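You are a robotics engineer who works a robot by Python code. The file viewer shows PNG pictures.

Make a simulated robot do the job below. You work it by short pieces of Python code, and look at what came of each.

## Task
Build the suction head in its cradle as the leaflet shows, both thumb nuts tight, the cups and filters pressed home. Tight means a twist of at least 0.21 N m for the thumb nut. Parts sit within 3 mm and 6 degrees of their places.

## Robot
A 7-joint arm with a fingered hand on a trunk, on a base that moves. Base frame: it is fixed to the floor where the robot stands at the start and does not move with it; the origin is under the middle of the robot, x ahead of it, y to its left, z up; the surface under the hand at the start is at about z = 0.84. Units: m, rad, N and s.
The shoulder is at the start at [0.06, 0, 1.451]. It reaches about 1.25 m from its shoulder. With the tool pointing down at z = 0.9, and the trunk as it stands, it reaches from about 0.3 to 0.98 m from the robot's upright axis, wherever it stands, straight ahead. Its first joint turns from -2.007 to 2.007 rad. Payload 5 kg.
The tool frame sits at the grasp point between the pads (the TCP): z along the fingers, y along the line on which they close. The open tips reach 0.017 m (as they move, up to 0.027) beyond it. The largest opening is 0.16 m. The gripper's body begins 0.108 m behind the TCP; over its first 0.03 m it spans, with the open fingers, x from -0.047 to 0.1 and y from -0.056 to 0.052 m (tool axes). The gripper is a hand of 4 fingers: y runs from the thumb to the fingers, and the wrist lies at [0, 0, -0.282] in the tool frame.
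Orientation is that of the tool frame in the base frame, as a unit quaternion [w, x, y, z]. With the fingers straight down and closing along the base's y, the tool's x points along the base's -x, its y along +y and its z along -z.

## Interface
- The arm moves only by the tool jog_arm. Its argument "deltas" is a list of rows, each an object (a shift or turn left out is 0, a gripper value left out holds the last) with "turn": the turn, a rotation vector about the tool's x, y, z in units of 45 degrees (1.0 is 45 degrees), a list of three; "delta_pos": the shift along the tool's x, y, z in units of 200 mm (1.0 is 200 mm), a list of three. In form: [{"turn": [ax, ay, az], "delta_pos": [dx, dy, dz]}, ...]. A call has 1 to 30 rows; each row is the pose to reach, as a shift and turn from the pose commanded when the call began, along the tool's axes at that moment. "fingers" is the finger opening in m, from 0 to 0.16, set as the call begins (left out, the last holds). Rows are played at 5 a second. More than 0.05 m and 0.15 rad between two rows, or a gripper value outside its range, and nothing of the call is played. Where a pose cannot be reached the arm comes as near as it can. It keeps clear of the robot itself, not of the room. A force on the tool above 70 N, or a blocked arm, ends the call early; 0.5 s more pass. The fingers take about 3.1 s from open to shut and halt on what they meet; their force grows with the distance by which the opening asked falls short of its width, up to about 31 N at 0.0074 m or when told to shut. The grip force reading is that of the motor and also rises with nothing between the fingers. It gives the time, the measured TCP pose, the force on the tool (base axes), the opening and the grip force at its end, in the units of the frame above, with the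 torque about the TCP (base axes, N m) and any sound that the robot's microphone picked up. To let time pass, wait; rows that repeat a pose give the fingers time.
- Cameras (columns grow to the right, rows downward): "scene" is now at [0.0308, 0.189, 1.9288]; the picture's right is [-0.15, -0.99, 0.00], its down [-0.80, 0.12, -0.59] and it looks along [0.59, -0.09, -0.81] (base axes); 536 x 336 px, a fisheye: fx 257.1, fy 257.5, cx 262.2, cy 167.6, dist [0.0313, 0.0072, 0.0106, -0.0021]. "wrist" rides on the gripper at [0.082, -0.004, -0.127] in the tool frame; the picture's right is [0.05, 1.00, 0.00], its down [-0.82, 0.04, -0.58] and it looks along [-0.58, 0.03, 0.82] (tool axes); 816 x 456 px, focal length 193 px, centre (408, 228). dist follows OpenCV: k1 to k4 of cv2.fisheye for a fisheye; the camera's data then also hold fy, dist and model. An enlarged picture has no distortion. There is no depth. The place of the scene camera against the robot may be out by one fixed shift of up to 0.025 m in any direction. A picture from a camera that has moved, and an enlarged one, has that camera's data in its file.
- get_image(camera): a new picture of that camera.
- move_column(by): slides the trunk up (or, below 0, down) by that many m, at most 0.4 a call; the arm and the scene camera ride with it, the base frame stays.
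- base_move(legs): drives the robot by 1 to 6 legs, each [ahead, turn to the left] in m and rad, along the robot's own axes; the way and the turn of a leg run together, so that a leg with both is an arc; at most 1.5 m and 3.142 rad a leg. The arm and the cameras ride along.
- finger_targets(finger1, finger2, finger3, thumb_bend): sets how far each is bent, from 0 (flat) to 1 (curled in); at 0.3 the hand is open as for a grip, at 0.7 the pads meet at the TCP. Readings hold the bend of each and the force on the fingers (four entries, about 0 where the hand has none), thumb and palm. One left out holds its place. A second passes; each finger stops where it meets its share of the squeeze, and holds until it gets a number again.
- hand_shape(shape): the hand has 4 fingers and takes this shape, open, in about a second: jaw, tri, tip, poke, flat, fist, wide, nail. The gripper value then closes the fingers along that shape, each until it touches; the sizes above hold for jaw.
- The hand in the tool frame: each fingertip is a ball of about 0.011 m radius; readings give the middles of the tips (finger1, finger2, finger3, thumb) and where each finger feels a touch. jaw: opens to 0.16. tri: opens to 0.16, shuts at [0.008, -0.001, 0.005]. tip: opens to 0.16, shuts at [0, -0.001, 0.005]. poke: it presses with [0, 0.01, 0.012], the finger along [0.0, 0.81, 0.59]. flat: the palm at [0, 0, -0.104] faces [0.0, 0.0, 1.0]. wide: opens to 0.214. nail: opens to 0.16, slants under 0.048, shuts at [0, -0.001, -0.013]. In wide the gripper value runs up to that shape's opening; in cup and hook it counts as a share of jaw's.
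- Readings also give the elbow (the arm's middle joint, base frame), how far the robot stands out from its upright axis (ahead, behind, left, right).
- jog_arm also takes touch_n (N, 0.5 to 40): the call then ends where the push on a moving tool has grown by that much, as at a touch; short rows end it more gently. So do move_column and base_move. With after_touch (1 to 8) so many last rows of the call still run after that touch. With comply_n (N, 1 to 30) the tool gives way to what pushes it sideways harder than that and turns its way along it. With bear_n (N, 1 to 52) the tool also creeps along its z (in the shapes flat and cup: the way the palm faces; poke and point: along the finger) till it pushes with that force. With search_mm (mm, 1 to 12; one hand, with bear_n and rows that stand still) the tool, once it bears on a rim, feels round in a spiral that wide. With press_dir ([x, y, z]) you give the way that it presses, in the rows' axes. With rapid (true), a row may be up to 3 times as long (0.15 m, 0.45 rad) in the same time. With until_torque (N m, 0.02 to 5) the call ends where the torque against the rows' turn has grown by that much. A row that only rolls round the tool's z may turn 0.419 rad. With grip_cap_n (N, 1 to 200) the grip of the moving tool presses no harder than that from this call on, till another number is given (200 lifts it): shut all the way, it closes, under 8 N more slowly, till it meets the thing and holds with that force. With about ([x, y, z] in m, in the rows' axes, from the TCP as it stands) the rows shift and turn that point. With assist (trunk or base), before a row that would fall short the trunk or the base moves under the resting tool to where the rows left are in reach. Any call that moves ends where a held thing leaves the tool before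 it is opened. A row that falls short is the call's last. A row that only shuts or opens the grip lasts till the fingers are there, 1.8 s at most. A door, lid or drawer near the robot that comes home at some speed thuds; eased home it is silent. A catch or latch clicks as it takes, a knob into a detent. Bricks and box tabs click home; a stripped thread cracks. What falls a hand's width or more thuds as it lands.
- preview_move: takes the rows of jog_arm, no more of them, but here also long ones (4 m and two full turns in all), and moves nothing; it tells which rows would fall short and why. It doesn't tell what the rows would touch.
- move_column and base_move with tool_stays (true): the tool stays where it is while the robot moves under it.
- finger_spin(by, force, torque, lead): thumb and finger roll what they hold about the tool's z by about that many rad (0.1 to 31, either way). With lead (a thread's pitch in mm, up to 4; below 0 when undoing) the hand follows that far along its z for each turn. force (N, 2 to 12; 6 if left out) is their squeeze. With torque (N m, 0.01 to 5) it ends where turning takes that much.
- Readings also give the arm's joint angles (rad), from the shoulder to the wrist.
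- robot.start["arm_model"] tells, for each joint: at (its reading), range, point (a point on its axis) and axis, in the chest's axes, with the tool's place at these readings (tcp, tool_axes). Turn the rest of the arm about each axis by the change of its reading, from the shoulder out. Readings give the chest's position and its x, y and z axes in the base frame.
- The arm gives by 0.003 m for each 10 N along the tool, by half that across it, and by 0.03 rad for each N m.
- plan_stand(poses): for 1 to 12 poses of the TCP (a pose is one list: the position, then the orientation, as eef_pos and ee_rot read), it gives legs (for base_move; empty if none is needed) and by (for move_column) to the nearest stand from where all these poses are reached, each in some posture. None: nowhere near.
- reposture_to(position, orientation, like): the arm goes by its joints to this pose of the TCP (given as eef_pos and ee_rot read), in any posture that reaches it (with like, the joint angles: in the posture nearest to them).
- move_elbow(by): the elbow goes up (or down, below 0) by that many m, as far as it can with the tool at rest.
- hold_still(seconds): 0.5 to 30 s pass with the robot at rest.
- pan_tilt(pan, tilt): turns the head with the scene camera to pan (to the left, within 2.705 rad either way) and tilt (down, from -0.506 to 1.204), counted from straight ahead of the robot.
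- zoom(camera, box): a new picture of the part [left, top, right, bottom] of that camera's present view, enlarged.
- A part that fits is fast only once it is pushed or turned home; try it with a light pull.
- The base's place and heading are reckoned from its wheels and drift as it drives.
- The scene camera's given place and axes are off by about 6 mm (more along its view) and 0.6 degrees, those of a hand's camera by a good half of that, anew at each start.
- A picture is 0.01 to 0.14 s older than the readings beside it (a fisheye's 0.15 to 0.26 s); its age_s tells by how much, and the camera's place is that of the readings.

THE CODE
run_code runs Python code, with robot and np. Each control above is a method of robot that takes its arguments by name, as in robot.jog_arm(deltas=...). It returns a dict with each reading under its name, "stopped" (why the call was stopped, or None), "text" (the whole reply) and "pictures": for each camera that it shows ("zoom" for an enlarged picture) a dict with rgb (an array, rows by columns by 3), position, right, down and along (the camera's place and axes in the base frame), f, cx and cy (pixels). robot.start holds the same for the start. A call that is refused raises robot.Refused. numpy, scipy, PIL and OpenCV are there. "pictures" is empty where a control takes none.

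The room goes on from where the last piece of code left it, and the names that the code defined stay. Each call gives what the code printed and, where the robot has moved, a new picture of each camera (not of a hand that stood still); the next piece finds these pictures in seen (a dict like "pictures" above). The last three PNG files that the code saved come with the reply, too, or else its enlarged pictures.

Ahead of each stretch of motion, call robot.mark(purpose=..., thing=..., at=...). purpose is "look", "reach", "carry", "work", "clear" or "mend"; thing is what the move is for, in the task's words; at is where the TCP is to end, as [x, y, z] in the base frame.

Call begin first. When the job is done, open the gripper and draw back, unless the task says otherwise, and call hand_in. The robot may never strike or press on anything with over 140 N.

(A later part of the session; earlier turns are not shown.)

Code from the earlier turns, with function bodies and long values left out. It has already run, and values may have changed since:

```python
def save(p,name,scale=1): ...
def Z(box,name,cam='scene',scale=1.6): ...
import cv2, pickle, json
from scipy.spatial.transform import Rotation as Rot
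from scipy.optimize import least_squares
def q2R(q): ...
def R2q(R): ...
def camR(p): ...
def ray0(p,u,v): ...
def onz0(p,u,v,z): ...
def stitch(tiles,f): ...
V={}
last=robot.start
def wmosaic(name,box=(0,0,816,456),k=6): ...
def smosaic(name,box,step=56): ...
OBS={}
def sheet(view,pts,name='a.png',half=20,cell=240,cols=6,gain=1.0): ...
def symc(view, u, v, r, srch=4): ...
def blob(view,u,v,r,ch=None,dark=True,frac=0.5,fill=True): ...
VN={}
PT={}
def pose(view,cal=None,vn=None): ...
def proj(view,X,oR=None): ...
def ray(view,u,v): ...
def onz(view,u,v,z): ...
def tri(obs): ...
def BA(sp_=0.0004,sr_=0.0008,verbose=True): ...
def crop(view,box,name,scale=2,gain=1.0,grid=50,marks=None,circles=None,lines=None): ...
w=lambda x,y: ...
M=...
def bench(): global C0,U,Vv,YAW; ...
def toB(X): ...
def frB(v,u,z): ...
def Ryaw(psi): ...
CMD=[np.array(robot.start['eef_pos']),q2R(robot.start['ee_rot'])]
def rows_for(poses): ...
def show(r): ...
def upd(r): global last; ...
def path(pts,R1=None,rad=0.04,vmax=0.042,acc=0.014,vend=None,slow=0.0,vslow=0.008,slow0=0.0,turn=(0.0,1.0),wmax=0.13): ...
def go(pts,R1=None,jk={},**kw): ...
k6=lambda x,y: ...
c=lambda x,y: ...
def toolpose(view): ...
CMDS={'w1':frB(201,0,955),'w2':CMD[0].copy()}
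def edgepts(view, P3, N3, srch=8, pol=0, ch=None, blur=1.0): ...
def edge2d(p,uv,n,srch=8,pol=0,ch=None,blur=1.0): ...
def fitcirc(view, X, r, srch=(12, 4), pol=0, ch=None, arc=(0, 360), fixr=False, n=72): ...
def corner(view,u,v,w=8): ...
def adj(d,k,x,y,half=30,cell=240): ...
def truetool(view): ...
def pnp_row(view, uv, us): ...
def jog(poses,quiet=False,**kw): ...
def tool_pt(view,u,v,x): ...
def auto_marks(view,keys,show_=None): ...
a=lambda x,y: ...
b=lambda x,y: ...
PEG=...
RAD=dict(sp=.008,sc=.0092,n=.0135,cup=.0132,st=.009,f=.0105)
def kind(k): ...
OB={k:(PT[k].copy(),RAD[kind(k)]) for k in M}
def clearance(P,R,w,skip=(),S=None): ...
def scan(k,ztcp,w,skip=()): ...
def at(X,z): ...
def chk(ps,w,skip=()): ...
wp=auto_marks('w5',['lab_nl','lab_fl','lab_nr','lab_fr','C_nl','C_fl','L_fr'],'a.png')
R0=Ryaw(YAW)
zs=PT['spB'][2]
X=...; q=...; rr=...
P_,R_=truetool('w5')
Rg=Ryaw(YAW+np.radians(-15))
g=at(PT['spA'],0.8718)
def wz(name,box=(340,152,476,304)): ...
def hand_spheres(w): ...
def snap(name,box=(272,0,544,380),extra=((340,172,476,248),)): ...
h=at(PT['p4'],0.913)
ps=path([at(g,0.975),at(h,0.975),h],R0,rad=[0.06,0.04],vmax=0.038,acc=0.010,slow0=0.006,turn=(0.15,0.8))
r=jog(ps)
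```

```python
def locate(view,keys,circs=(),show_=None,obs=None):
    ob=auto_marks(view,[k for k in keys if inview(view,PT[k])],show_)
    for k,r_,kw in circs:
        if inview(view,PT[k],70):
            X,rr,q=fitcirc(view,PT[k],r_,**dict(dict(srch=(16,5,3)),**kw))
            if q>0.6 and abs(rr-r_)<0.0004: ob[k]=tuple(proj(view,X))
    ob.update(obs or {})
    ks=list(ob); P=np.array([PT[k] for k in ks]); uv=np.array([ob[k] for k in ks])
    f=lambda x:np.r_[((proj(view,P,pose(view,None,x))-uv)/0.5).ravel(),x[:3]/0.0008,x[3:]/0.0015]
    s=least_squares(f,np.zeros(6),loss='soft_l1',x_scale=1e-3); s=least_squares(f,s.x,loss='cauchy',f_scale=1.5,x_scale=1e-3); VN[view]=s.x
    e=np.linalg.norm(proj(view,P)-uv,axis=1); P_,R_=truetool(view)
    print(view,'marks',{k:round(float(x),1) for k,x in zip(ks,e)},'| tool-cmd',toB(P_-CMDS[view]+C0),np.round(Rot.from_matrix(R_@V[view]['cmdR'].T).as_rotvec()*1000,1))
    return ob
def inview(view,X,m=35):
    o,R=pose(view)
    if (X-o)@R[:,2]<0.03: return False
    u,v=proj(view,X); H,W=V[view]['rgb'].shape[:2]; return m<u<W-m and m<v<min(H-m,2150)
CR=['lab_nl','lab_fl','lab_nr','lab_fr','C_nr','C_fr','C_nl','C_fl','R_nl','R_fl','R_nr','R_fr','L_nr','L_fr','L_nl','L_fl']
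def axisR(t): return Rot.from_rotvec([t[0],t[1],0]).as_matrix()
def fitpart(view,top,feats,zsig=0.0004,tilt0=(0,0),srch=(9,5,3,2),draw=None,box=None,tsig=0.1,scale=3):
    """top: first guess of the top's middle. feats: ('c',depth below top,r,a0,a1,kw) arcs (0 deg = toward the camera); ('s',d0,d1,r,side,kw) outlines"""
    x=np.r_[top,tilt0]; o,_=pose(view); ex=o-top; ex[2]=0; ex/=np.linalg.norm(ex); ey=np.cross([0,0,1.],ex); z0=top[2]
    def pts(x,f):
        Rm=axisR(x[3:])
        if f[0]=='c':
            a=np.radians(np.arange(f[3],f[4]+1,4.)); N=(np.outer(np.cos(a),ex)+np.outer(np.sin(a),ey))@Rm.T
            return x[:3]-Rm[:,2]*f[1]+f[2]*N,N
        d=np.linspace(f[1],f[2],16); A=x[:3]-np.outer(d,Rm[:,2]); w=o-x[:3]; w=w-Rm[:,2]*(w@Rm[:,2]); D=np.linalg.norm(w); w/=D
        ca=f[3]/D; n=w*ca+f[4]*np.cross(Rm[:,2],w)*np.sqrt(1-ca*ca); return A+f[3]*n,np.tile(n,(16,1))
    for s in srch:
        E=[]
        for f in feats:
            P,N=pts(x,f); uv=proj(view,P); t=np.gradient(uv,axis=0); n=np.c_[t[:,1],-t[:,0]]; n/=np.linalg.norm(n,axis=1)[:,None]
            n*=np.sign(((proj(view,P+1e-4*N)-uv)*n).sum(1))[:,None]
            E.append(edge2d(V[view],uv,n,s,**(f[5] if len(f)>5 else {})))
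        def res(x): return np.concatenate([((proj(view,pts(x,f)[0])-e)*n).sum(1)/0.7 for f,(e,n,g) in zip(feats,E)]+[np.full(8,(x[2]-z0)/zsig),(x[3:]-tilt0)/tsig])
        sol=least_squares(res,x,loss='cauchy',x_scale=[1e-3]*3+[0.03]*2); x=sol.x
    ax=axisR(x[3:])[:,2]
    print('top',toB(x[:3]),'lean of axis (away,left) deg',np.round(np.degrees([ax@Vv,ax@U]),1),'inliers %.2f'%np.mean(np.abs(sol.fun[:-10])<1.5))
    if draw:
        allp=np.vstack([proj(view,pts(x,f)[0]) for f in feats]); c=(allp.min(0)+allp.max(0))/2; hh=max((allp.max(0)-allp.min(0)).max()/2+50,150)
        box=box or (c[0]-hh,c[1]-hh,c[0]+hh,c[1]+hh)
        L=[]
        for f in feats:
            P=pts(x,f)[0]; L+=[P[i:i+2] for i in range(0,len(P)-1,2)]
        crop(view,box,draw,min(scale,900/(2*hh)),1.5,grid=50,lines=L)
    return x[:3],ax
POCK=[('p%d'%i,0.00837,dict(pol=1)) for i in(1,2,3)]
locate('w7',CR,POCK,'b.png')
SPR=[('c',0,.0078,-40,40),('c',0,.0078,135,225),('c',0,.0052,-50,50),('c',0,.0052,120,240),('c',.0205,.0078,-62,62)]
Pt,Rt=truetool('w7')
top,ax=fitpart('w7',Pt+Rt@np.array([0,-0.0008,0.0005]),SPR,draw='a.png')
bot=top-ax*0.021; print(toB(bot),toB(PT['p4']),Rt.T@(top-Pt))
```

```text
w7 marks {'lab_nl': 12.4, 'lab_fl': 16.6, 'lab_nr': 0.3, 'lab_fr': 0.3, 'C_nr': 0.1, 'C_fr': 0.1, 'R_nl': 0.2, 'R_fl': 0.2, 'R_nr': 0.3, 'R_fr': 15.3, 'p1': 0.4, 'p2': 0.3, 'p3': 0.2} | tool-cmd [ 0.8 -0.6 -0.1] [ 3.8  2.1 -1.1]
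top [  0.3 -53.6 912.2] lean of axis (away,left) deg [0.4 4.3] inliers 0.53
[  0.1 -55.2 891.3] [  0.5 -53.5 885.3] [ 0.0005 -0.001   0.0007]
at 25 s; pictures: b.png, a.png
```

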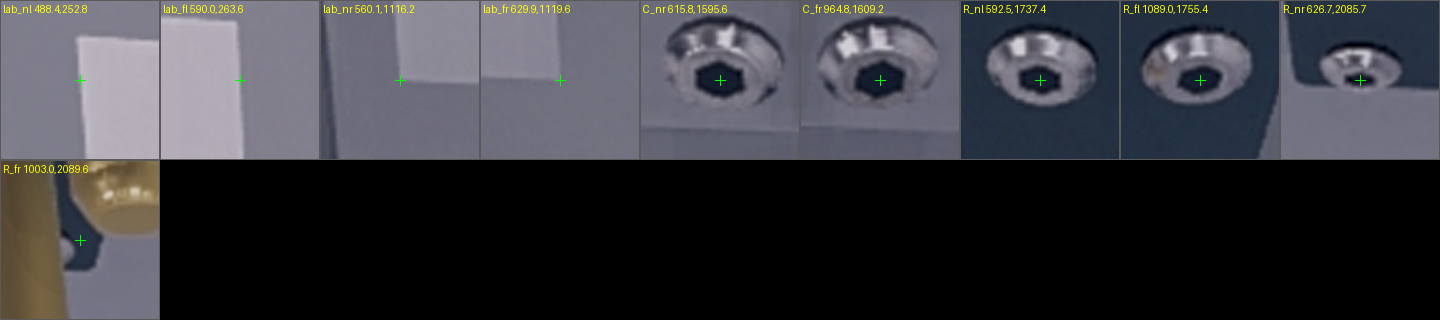

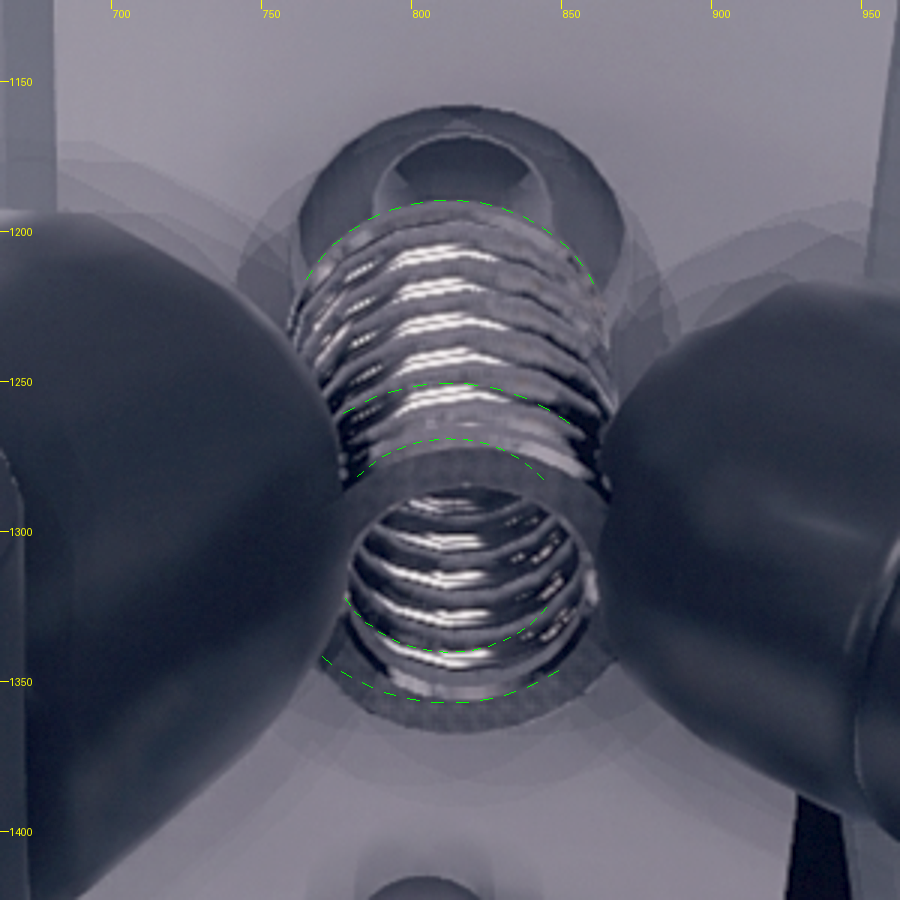

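```python
def corner2(view,u,v):
    g=cv2.GaussianBlur(V[view]['rgb'].mean(2).astype(np.float32)[int(v)-45:int(v)+46,int(u)-45:int(u)+46],(0,0),1.2)
    e=cv2.cornerMinEigenVal(g,7,3); yy,xx=np.mgrid[-45:46,-45:46]; e*=np.exp(-(xx**2+yy**2)/(2*12**2))
    j,i=np.unravel_index(e.argmax(),e.shape); return corner(view,int(u)-45+i+.5,int(v)-45+j+.5,7)
_am=auto_marks
def auto_marks(view,keys,show_=None):
    out=_am(view,[k for k in keys if not k.startswith('lab')])
    for k in keys:
        if k.startswith('lab'):
            try: out[k]=corner2(view,*proj(view,PT[k]))
            except Exception as e: print(k,'fail')
    if show_: sheet(view,out,show_,half=24,cell=160,cols=9,gain=1.3)
    return out
locate('w7',CR,POCK)
SPR=[('c',0,.0073,-35,35,dict(pol=1)),('c',0.0004,.0078,140,220,dict(pol=1)),('c',0,.0055,-50,50,dict(pol=-1)),('c',.0206,.0078,-62,62,dict(pol=-1))]
t0=onz('w7',814,1319,0.9122)
top,ax=fitpart('w7',t0,SPR,draw='a.png',srch=(4,3,2))
bot=top-ax*0.021; print(toB(bot),toB(PT['p4']),Rt.T@(top-Pt))
# check of the same rim model on standing springs
for k in('spA','spD'):
    fitpart('w5',PT[k],[f[:5] for f in SPR],draw='b.png' if k=='spA' else 'c.png',srch=(2,2),scale=4)
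```

```text
w7 marks {'C_nr': 0.0, 'C_fr': 0.2, 'R_nl': 0.1, 'R_fl': 0.1, 'R_nr': 0.3, 'R_fr': 15.0, 'lab_nl': 0.2, 'lab_fl': 0.4, 'lab_nr': 0.3, 'lab_fr': 0.3, 'p1': 0.3, 'p2': 0.3, 'p3': 0.1} | tool-cmd [ 0.8 -0.6 -0.2] [ 3.2  1.7 -1.2]
top [  1.1 -55.8 912.1] lean of axis (away,left) deg [1.9 0.8] inliers 0.74
[  0.5 -56.1 891.2] [  0.5 -53.5 885.3] [-0.0017 -0.0002  0.0008]
top [ 19.1 269.8 870.9] lean of axis (away,left) deg [ 0.4 -0.3] inliers 0.67
top [105.6 261.9 871.9] lean of axis (away,left) deg [ 0.2 -0.2] inliers 0.99
at 25 s; pictures: a.png, b.png, c.png
```

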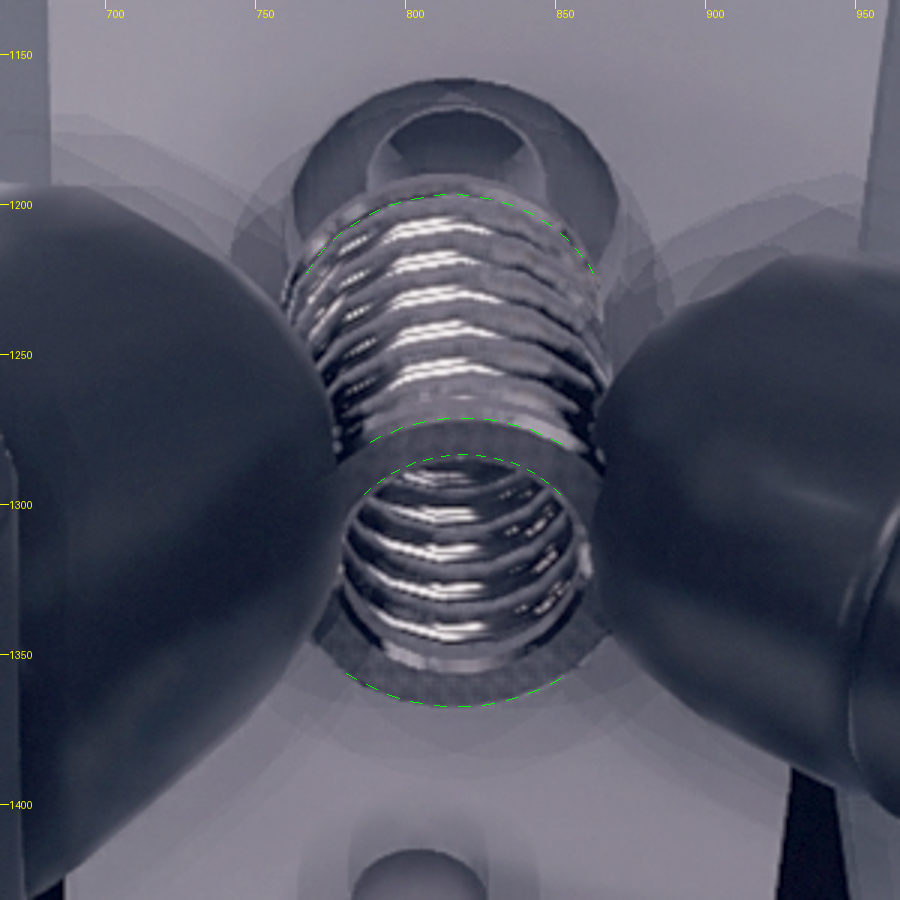

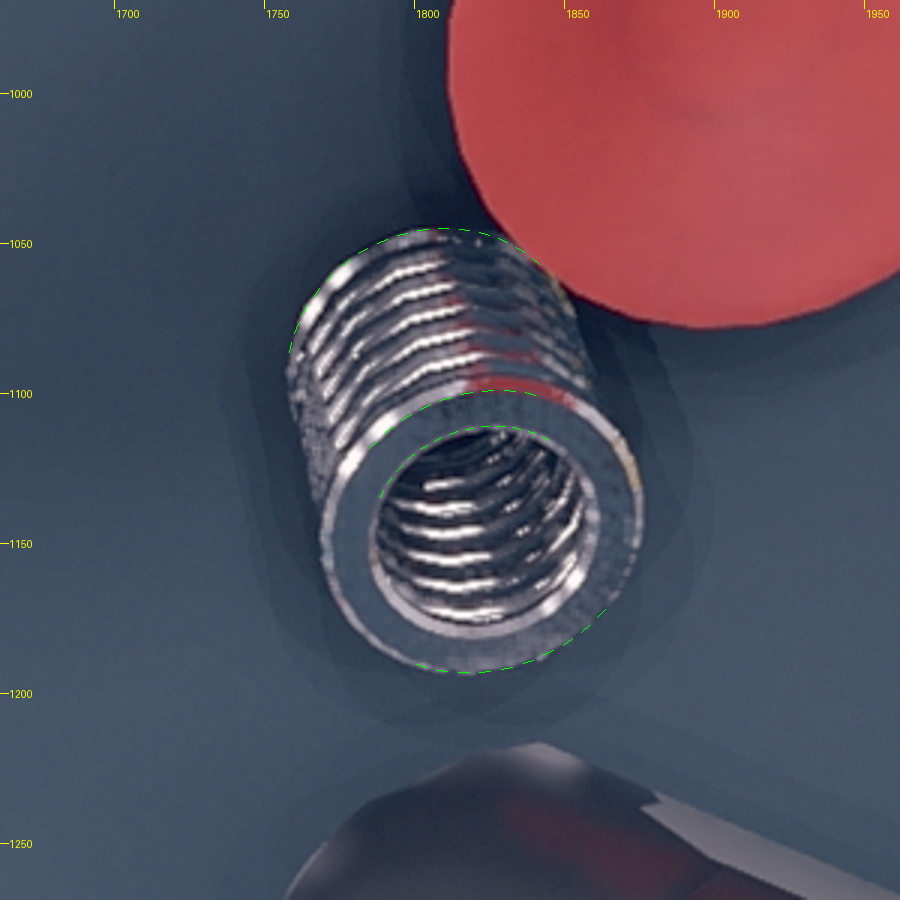

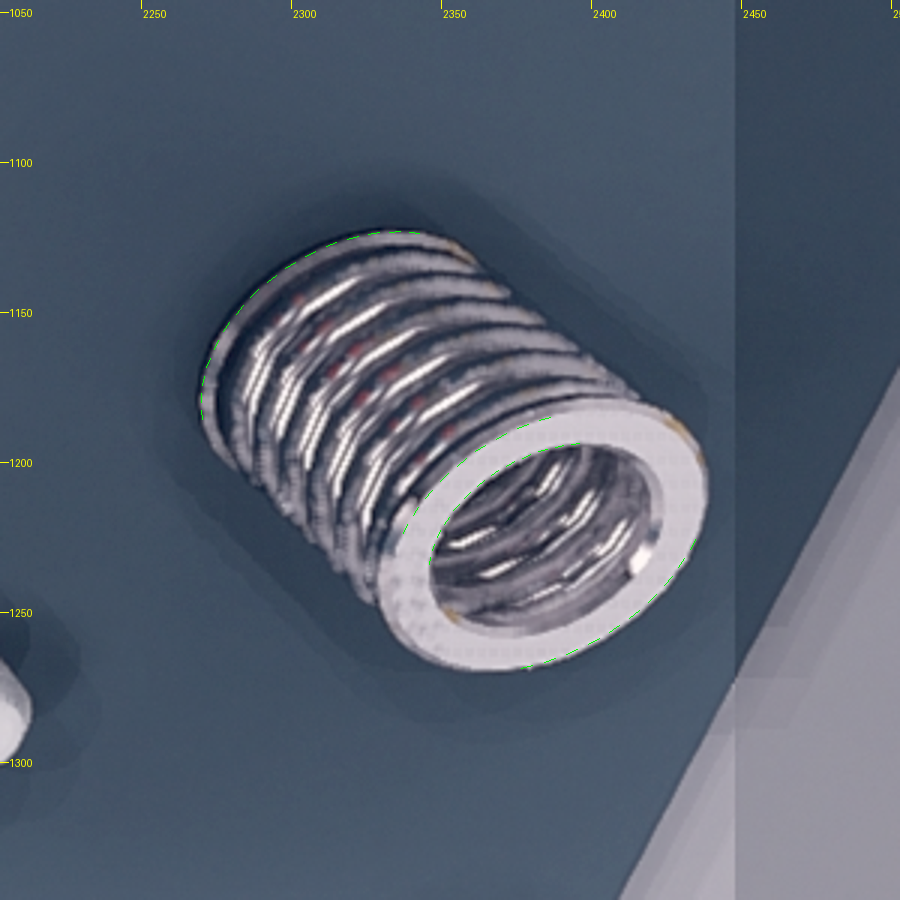

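```python
locate('w6',CR,[('cup1',0.0131,dict(ch=(1,-0.5,-0.5),pol=-1))])
print('spring top at the grip',toB(onz('w6',408,404.5,0.871)),'before',toB(PT['spA']))
h2=CMD[0]+Vv*0.0001+U*0.0015-[0,0,0.0045]
r=jog([((CMD[0]+h2)/2,R0),(h2,R0)])
snap('w8'); locate('w8',CR,POCK)
crop('w8',(690,1120,940,1400),'a.png',3.6,1.5,grid=50,circles=[(PT['p4'],0.00837)])
```

```text
Traceback (most recent call last):
  File "code32", line 2, in <module>
    locate('w6',CR,[('cup1',0.0131,dict(ch=(1,-0.5,-0.5),pol=-1))])
    ~~~~~~^^^^^^^^^^^^^^^^^^^^^^^^^^^^^^^^^^^^^^^^^^^^^^^^^^^^^^^^^
  File "code30", line 13, in locate
    print(view,'marks',{k:round(float(x),1) for k,x in zip(ks,e)},'| tool-cmd',toB(P_-CMDS[view]+C0),np.round(Rot.from_matrix(R_@V[view]['cmdR'].T).as_rotvec()*1000,1))
                                                                                                                                 ~~~~~~~^^^^^^^^
KeyError: 'cmdR'
at 25 s; pictures: none, as the robot has not moved
```

```python
V['w6']['cmdR']=Rg
locate('w6',CR,[('cup1',0.0131,dict(ch=(1,-0.5,-0.5),pol=-1))])
print('spring top at the grip',toB(onz('w6',408,404.5,0.871)),'before',toB(PT['spA']))
h2=CMD[0]+Vv*0.0001+U*0.0015-[0,0,0.0045]
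r=jog([((CMD[0]+h2)/2,R0),(h2,R0)])
snap('w8'); locate('w8',CR,POCK)
crop('w8',(690,1120,940,1400),'a.png',3.6,1.5,grid=50,circles=[(PT['p4'],0.00837)])
```

```text
w6 marks {'C_nl': 0.0, 'C_fl': 0.0, 'L_nr': 14.5, 'cup1': 0.0} | tool-cmd [ 1.5  0.3 -0.6] [-0.8 -3.6  4. ]
spring top at the grip [ 19.7 269.6 871. ] before [ 19. 270. 871.]
t 25.6 stop None | B [  2.2 -53.5 909.5] cmd [  0.6 -52.  908.5] rot err [ 2.8 -0.4  0.3] | F [0.2, -0.2, -0.5] T [-0.01, 0.01, -0.01] w 0.0142 gf 8.2 [0.1, 5.6, 0.0, 0.1, 5.5, 0.0]
    touch: [-, [0.0003, 0.0066, 0.0046], -, [-0.0004, -0.0078, 0.0041]]
    joints allow a turn about the tool's z of: [4.014, -6.109]
w8 marks {'C_nr': 0.1, 'C_fr': 0.1, 'R_nl': 0.2, 'R_fl': 0.2, 'R_nr': 0.3, 'R_fr': 13.5, 'lab_nl': 0.2, 'lab_fl': 0.3, 'lab_nr': 0.1, 'lab_fr': 0.4, 'p1': 0.4, 'p2': 0.3, 'p3': 0.0} | tool-cmd [ 0.5 -0.7 -0.3] [ 3.4  1.4 -1.1]
at 26 s; pictures: scene, wrist, a.png
```

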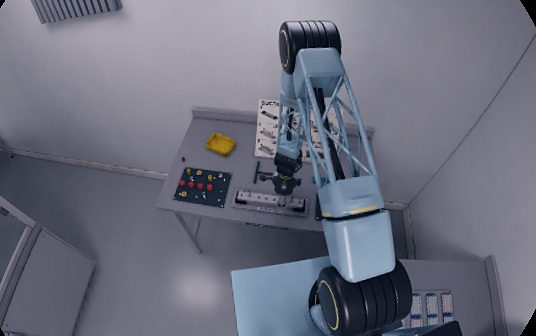

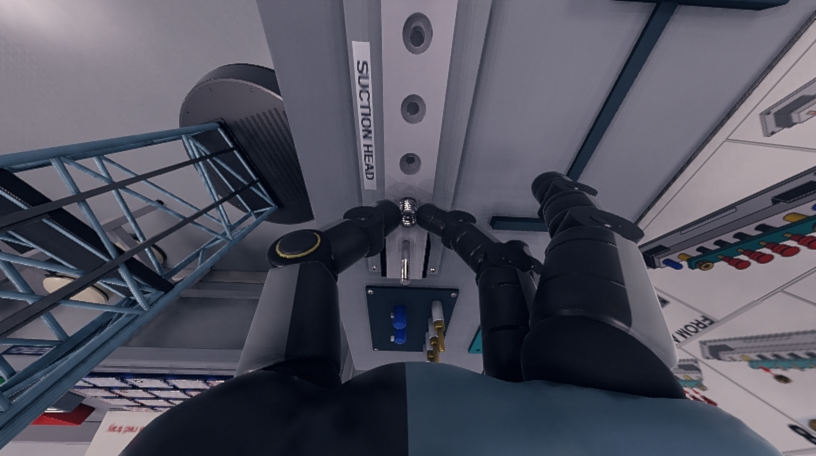

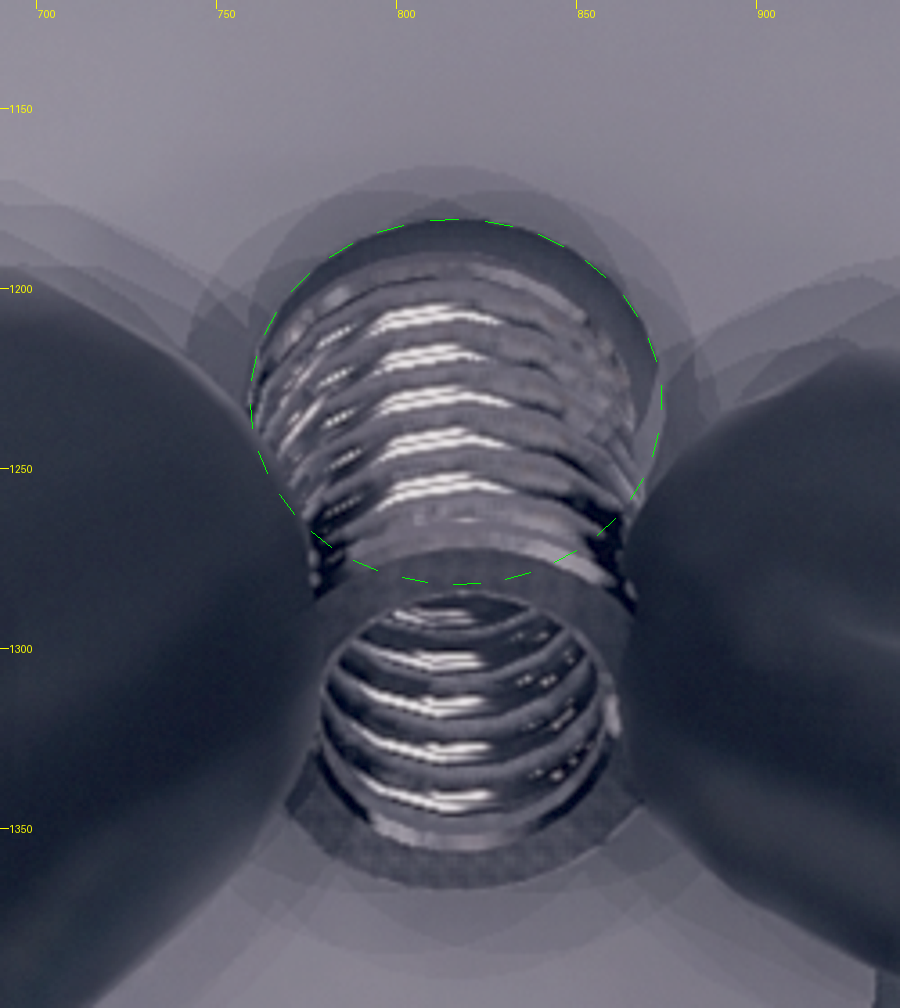

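```python
P=CMD[0]+Vv*0.0004
r=jog([(P-[0,0,d],R0) for d in(0.001,0.003,0.0045,0.0055)],touch_n=3)
snap('w9'); locate('w9',CR,POCK)
crop('w9',(690,1120,940,1400),'a.png',3.6,1.5,grid=50,circles=[(PT['p4'],0.00837)])
```

```text
t 27.0 stop None | B [  1.8 -53.2 902.3] cmd [  1. -52. 903.] rot err [ 2.8 -0.4  0.3] | F [0.0, 0.0, -0.4] T [0.0, 0.01, 0.03] w 0.0142 gf 7.3 [0.0, 5.6, 0.0, 0.0, 5.6, 0.0]
    touch: [-, [-0.0002, 0.0055, 0.0046], -, [0.0009, -0.0075, 0.0042]]
    joints allow a turn about the tool's z of: [4.014, -6.109]
w9 marks {'C_nr': 0.1, 'C_fr': 0.1, 'R_nl': 0.1, 'R_fl': 0.1, 'R_nr': 0.2, 'R_fr': 19.3, 'lab_nl': 0.1, 'lab_fl': 0.6, 'lab_nr': 0.1, 'lab_fr': 0.3, 'p1': 0.3, 'p2': 0.4, 'p3': 0.1} | tool-cmd [ 0.  -0.2 -0. ] [ 3.6  0.9 -1.2]
at 27 s; pictures: scene, wrist, a.png
```

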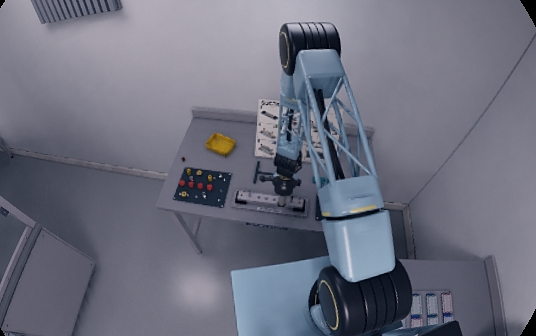

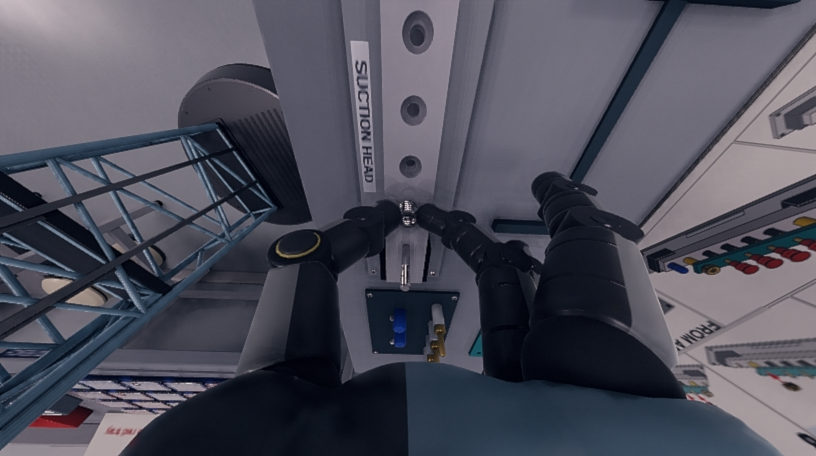

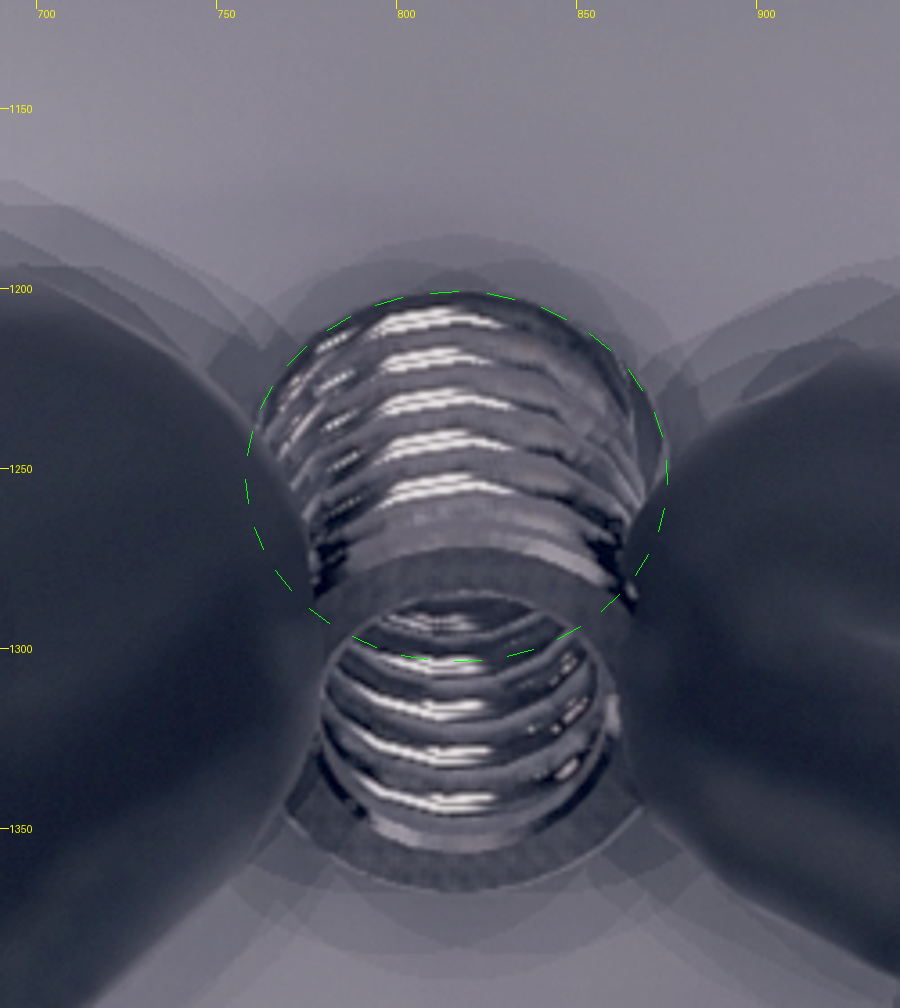

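```python
robot.mark(purpose='clear',thing='spring 1',at=CMD[0].tolist())
r=jog([(CMD[0],R0)],fingers=0.032)
snap('w10'); locate('w10',CR,POCK)
OB['sp_p4']=(at(PT['p4'],0.9013),0.008)
crop('w10',(640,1120,990,1400),'a.png',3,1.5,grid=50,circles=[(PT['p4'],0.00837),(at(PT['p4'],0.9013),0.0078)])
def scan(k,ztcp,w,skip=(),rng=range(-90,91,15)):
    print(k,[(a,)+tuple(map(str,clearance(at(PT[k],ztcp),Ryaw(YAW+np.radians(a)),w,skip=(k,)+tuple(skip)))) for a in rng])
scan('spD',0.872,0.03);scan('spB',0.872,0.03,['spD'],range(-110,111,10));scan('spC',0.872,0.03,['spD','spB'],range(-110,111,10))
```

```text
t 28.7 stop None | B [  1.9 -53.3 902.4] cmd [  1. -52. 903.] rot err [ 2.8 -0.4  0.3] | F [0.3, -0.3, 0.2] T [-0.02, 0.01, 0.01] w 0.0315 gf 0.0 [0.0, 0.0, 0.0, 0.0, 0.1, 0.0]
    mean force: [0.08, 0.09, 0.16]
    joints allow a turn about the tool's z of: [4.014, -6.109]
w10 marks {'C_nr': 0.0, 'C_fr': 0.1, 'R_nl': 0.1, 'R_fl': 0.1, 'R_nr': 0.2, 'R_fr': 19.3, 'lab_nl': 0.3, 'lab_fl': 0.3, 'lab_nr': 0.2, 'lab_fr': 0.4, 'p1': 0.3, 'p2': 0.4, 'p3': 0.1} | tool-cmd [ 0.1 -0.1 -0. ] [ 3.5  0.7 -1.2]
spD [(-90, '4.5', 'peg7'), (-75, '-1.1', 'sc1'), (-60, '-2.9', 'sc1'), (-45, '0.6', 'sc1'), (-30, '7.1', 'peg7'), (-15, '-2.2', 'yb2_15'), (0, '6.5', 'yb3_2'), (15, '-3.9', 'yb2_15'), (30, '2.0', 'peg6'), (45, '0.2', 'peg6'), (60, '0.2', 'peg6'), (75, '0.7', 'n2'), (90, '4.5', 'peg6')]
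spB [(-110, '0.5', 'cup2'), (-100, '3.1', 'peg1'), (-90, '3.6', 'peg2'), (-80, '1.7', 'peg2'), (-70, '1.3', 'peg2'), (-60, '-1.7', 'cup1'), (-50, '-7.3', 'cup1'), (-40, '-12.1', 'cup1'), (-30, '-12.7', 'cup1'), (-20, '-12.7', 'cup1'), (-10, '-10.4', 'cup1'), (0, '-5.4', 'cup1'), (10, '-3.7', 'cup2'), (20, '-8.3', 'cup2'), (30, '-10.5', 'cup2'), (40, '-10.7', 'cup2'), (50, '-8.6', 'cup2'), (60, '-9.3', 'cup4'), (70, '-2.3', 'spC'), (80, '-3.1', 'cup4'), (90, '-9.3', 'cup4'), (100, '4.0', 'peg2'), (110, '1.6', 'n1')]
spC [(-110, '1.3', 'sc2'), (-100, '-11.0', 'cup1'), (-90, '-11.0', 'cup1'), (-80, '5.9', 'cup4'), (-70, '0.5', 'cup4'), (-60, '-4.0', 'cup4'), (-50, '-6.9', 'cup4'), (-40, '-7.4', 'cup4'), (-30, '-5.6', 'cup4'), (-20, '-3.3', 'cup3'), (-10, '-8.7', 'cup3'), (0, '-13.9', 'cup3'), (10, '-14.0', 'cup3'), (20, '-14.0', 'cup3'), (30, '-14.0', 'cup3'), (40, '-10.6', 'sc2'), (50, '-7.8', 'sc2'), (60, '-3.3', 'sc2'), (70, '2.6', 'sc2'), (80, '8.5', 'sc2'), (90, '13.1', 'cup4'), (100, '6.8', 'cup4'), (110, '0.8', 'cup4')]
at 29 s; pictures: scene, wrist, a.png
```

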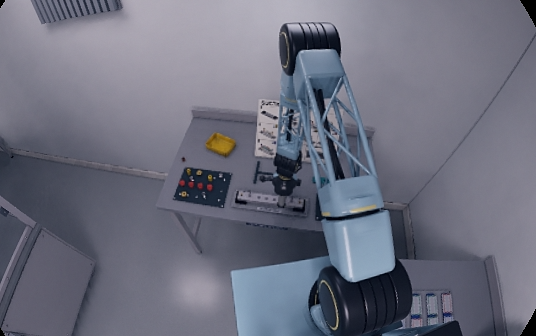

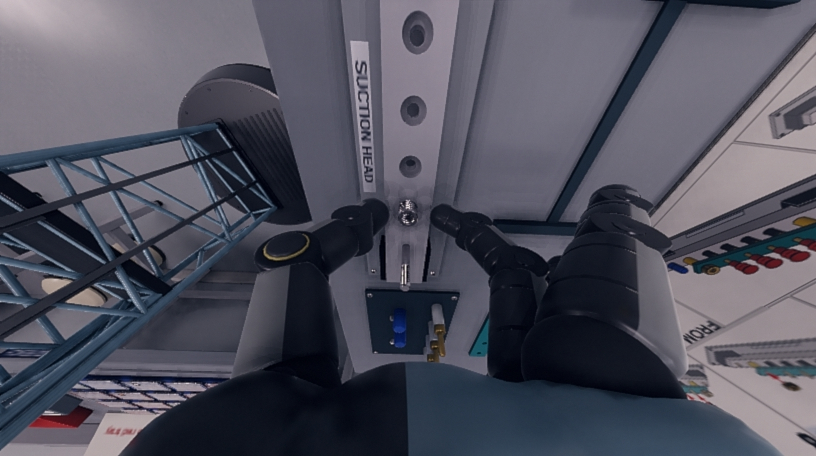

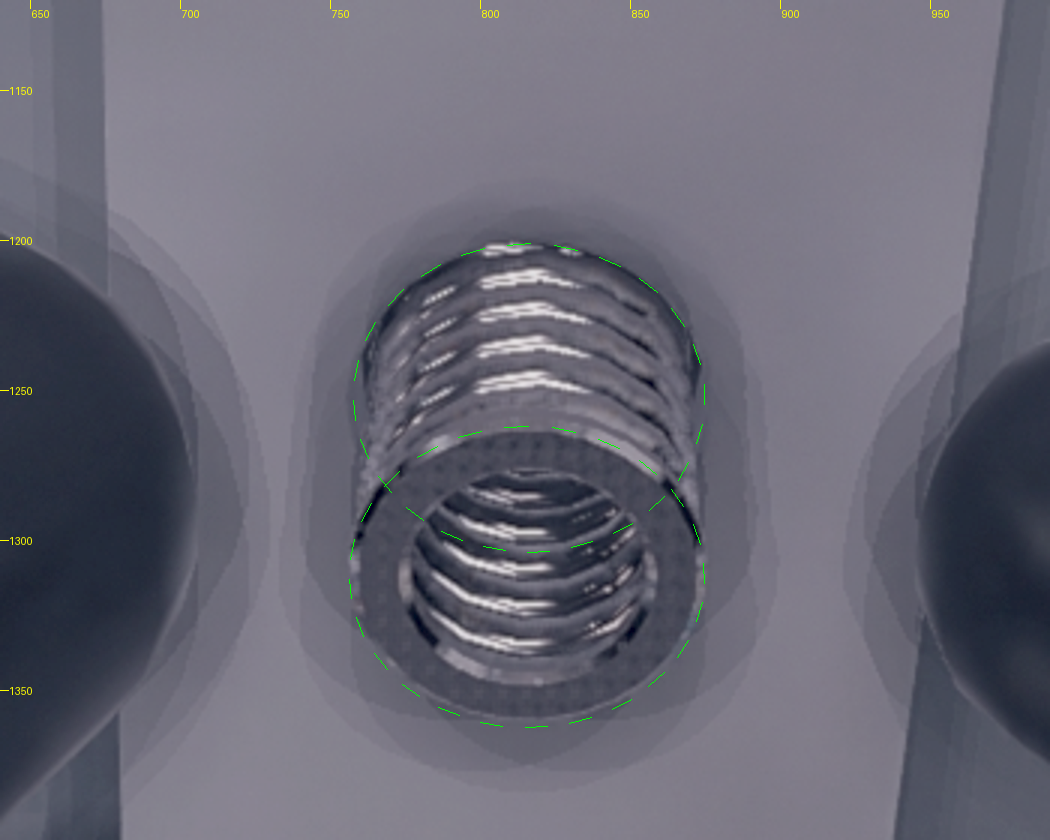

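```python
RED=dict(ch=(1,-0.5,-0.5),pol=-1)
def traymarks():
    c=[(k,0.0131,RED) for k in('cup1','cup2','cup3','cup4') if k in OB]
    c+=[(k,0.00448,dict(pol=1,srch=(10,4,3))) for k in('sc1','sc2','n1','n2') if k in OB]
    return c
def reach(k,yawdeg,zh,label,zg,w,zsafe=0.975,skip0=2,rad=(0.055,0.06),**kw):
    global Rg
    Rg=Ryaw(YAW+np.radians(yawdeg)); h=at(PT[k],zh)
    ps=path([at(CMD[0],zsafe),at(h,zsafe),h],Rg,rad=list(rad),vmax=0.04,acc=0.011,turn=(0.12,0.88),**kw)
    c=chk(ps[skip0:],w); print(len(ps),'rows, clearance',c); assert c[0]>3
    robot.mark(purpose='reach',thing=label,at=at(h,zg).tolist())
    return jog(ps,fingers=w)
reach('spD',-30,0.897,'spring 2',0.872,0.032)
snap('w11'); locate('w11',CR,traymarks())
X,rr,q=fitcirc('w11',PT['spD'],0.0078,srch=(5,3)); print(toB(X),toB(PT['spD']),rr,q)
crop('w11',(300,700,1300,1700),'a.png',1.0,1.4,grid=100,circles=[(PT['spD'],0.0078),(PT['sc1'],0.009)],marks=PEG)
```

```text
15 rows, clearance (np.float64(11.8), 'spD', 12)
t 32.3 stop None | B [106.3 259.8 895.9] cmd [106.  261.7 897. ] rot err [-1.1 -2.6  1.6] | F [1.3, -0.5, 1.5] T [-0.03, -0.01, 0.02] w 0.0315 gf 0.0 [0.0, 0.0, 0.0, 0.1, 0.0, 0.0]
    joints allow a turn about the tool's z of: [2.443, -4.887]
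w11 marks {'C_nl': 0.5, 'C_fl': 3.1, 'L_nr': 18.5, 'L_fr': 18.3, 'lab_nl': 22.0, 'lab_fl': 27.8, 'lab_nr': 1.2, 'lab_fr': 22.8, 'cup1': 0.3, 'sc1': 0.2, 'n2': 2.4} | tool-cmd [ 1.7  0.4 -0.3] [-1.4 -4.3  4.7]
[105.9 261.5 871.1] [106.  261.7 871.1] 0.0077580253730218296 0.9583333333333334
at 32 s; pictures: scene, wrist, a.png
```

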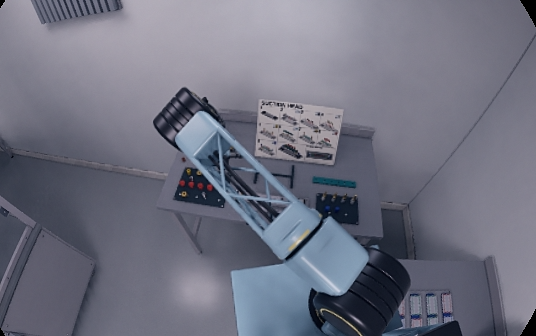

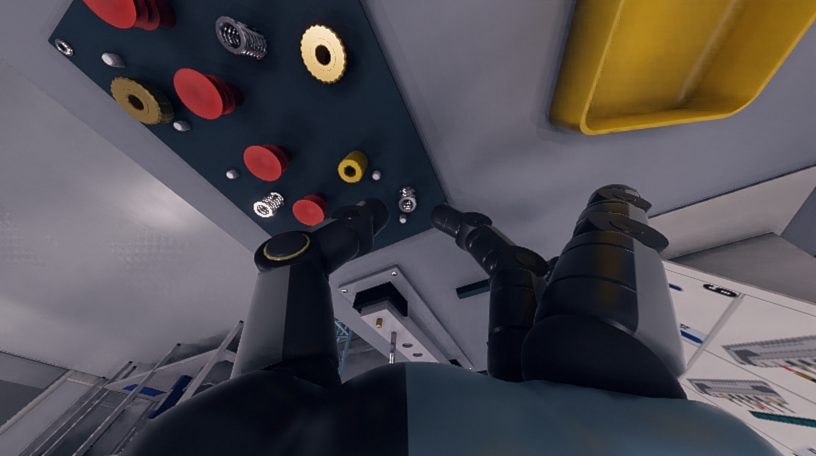

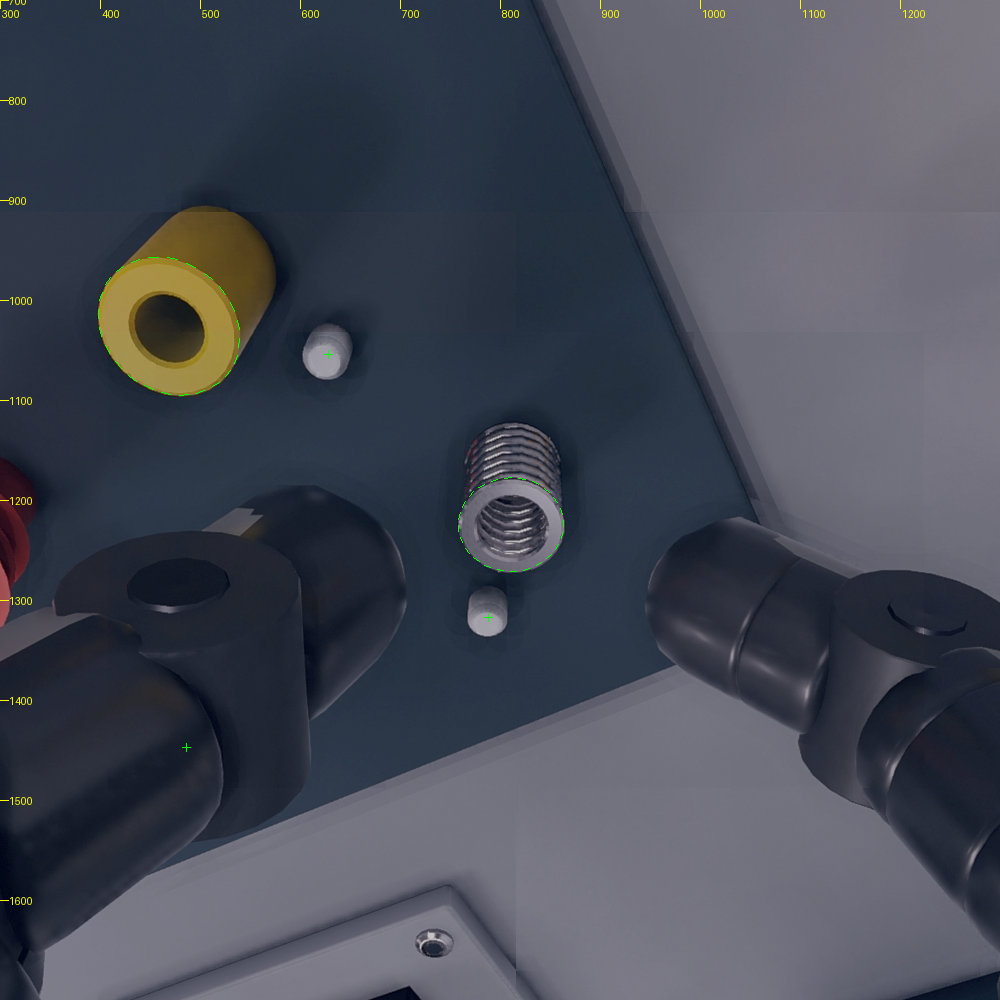

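```python
PINCH=np.array([-0.0013,-0.0004,0])
def grasp(view,X,zg,cap=8,w=None,skip=(),keep=0.85):
    Pt,Rt=truetool(view); off=(Pt-CMDS[view])*keep; off[2]=0
    g=at(X,zg)-Rg@PINCH-off; print('grasp shift',toB(g-at(CMDS[view],zg)+C0))
    ps=path([g],Rg,vmax=0.015,acc=0.008); jog(ps,quiet=True)
    r=jog([(g,Rg)],fingers=0.0,grip_cap_n=cap); return r
def carry(target,zh,label,zend,zsafe=0.975,R1=None,w=0.02,rad=(0.06,0.04),**kw):
    h=at(target,zh); R1=R0 if R1 is None else R1
    ps=path([at(CMD[0],zsafe),at(h,zsafe),h],R1,rad=list(rad),**dict(dict(vmax=0.038,acc=0.010,slow0=0.006,turn=(0.15,0.82)),**kw))
    c=chk(ps[1:],w); print(len(ps),'rows, clearance',c); assert c[0]>2
    robot.mark(purpose='carry',thing=label,at=at(h,zend).tolist())
    return jog(ps)
r=grasp('w11',X,0.8718); OB.pop('spD')
assert 0.012<r['gripper_width']<0.017
carry(PT['p3']+U*0.0012+Vv*0.0003,0.910,'spring 2',0.903)
snap('w12'); locate('w12',CR,POCK[:2])
crop('w12',(690,1120,940,1400),'a.png',3.6,1.5,grid=50,circles=[(PT['p3'],0.00837)])
```

```text
grasp shift [-0.5  0.4  0. ]
t 35.4 stop None | B [107.4 261.2 870.8] cmd [105.5 262.1 871.8] rot err [-1.1 -2.6  4.2] | F [-0.3, -0.5, -0.1] T [0.04, 0.02, 0.0] w 0.0101 gf 7.7 [0.0, 7.0, 0.0, 0.1, 7.0, 0.0]
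    mean force: [0.04, 0.11, -0.03]
    touch: [-, [-0.0027, 0.0085, 0.0066], -, [-0.002, -0.0067, 0.0039]]
    joints allow a turn about the tool's z of: [2.443, -4.712]
Traceback (most recent call last):
  File "code37", line 15, in <module>
    assert 0.012<r['gripper_width']<0.017
           ^^^^^^^^^^^^^^^^^^^^^^^^^^^^^^
AssertionError
at 35 s; pictures: scene, wrist
```

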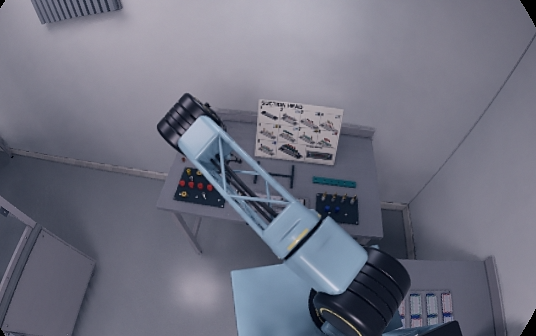

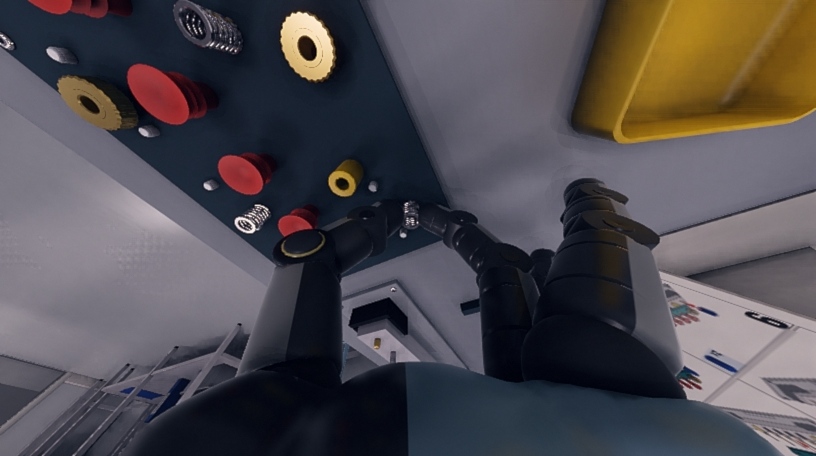

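```python
snap('w12'); locate('w12',['C_nl','C_fl'],traymarks())
print(last['fingertips'],last['bend'])
crop('w12',(620,1100,1020,1480),'a.png',2.6,1.5,grid=50,circles=[(X,0.0078),(X-[0,0,0.021],0.0078)])
Z([196,164,226,194],'b.png',scale=2)
```

```text
w12 marks {'C_nl': 4.1, 'C_fl': 0.3, 'cup1': 0.1, 'sc1': 0.0} | tool-cmd [ 1.5  0.6 -0.2] [ 2.8 -2.6  4.3]
[[0.0297, 0.1117, -0.0045], [-0.0004, 0.0164, 0.0062], [-0.0295, 0.112, -0.0045], [0.0, -0.0167, 0.0043]] [0.13, 0.68, 0.13, 0.67]
at 35 s; pictures: a.png, b.png
```

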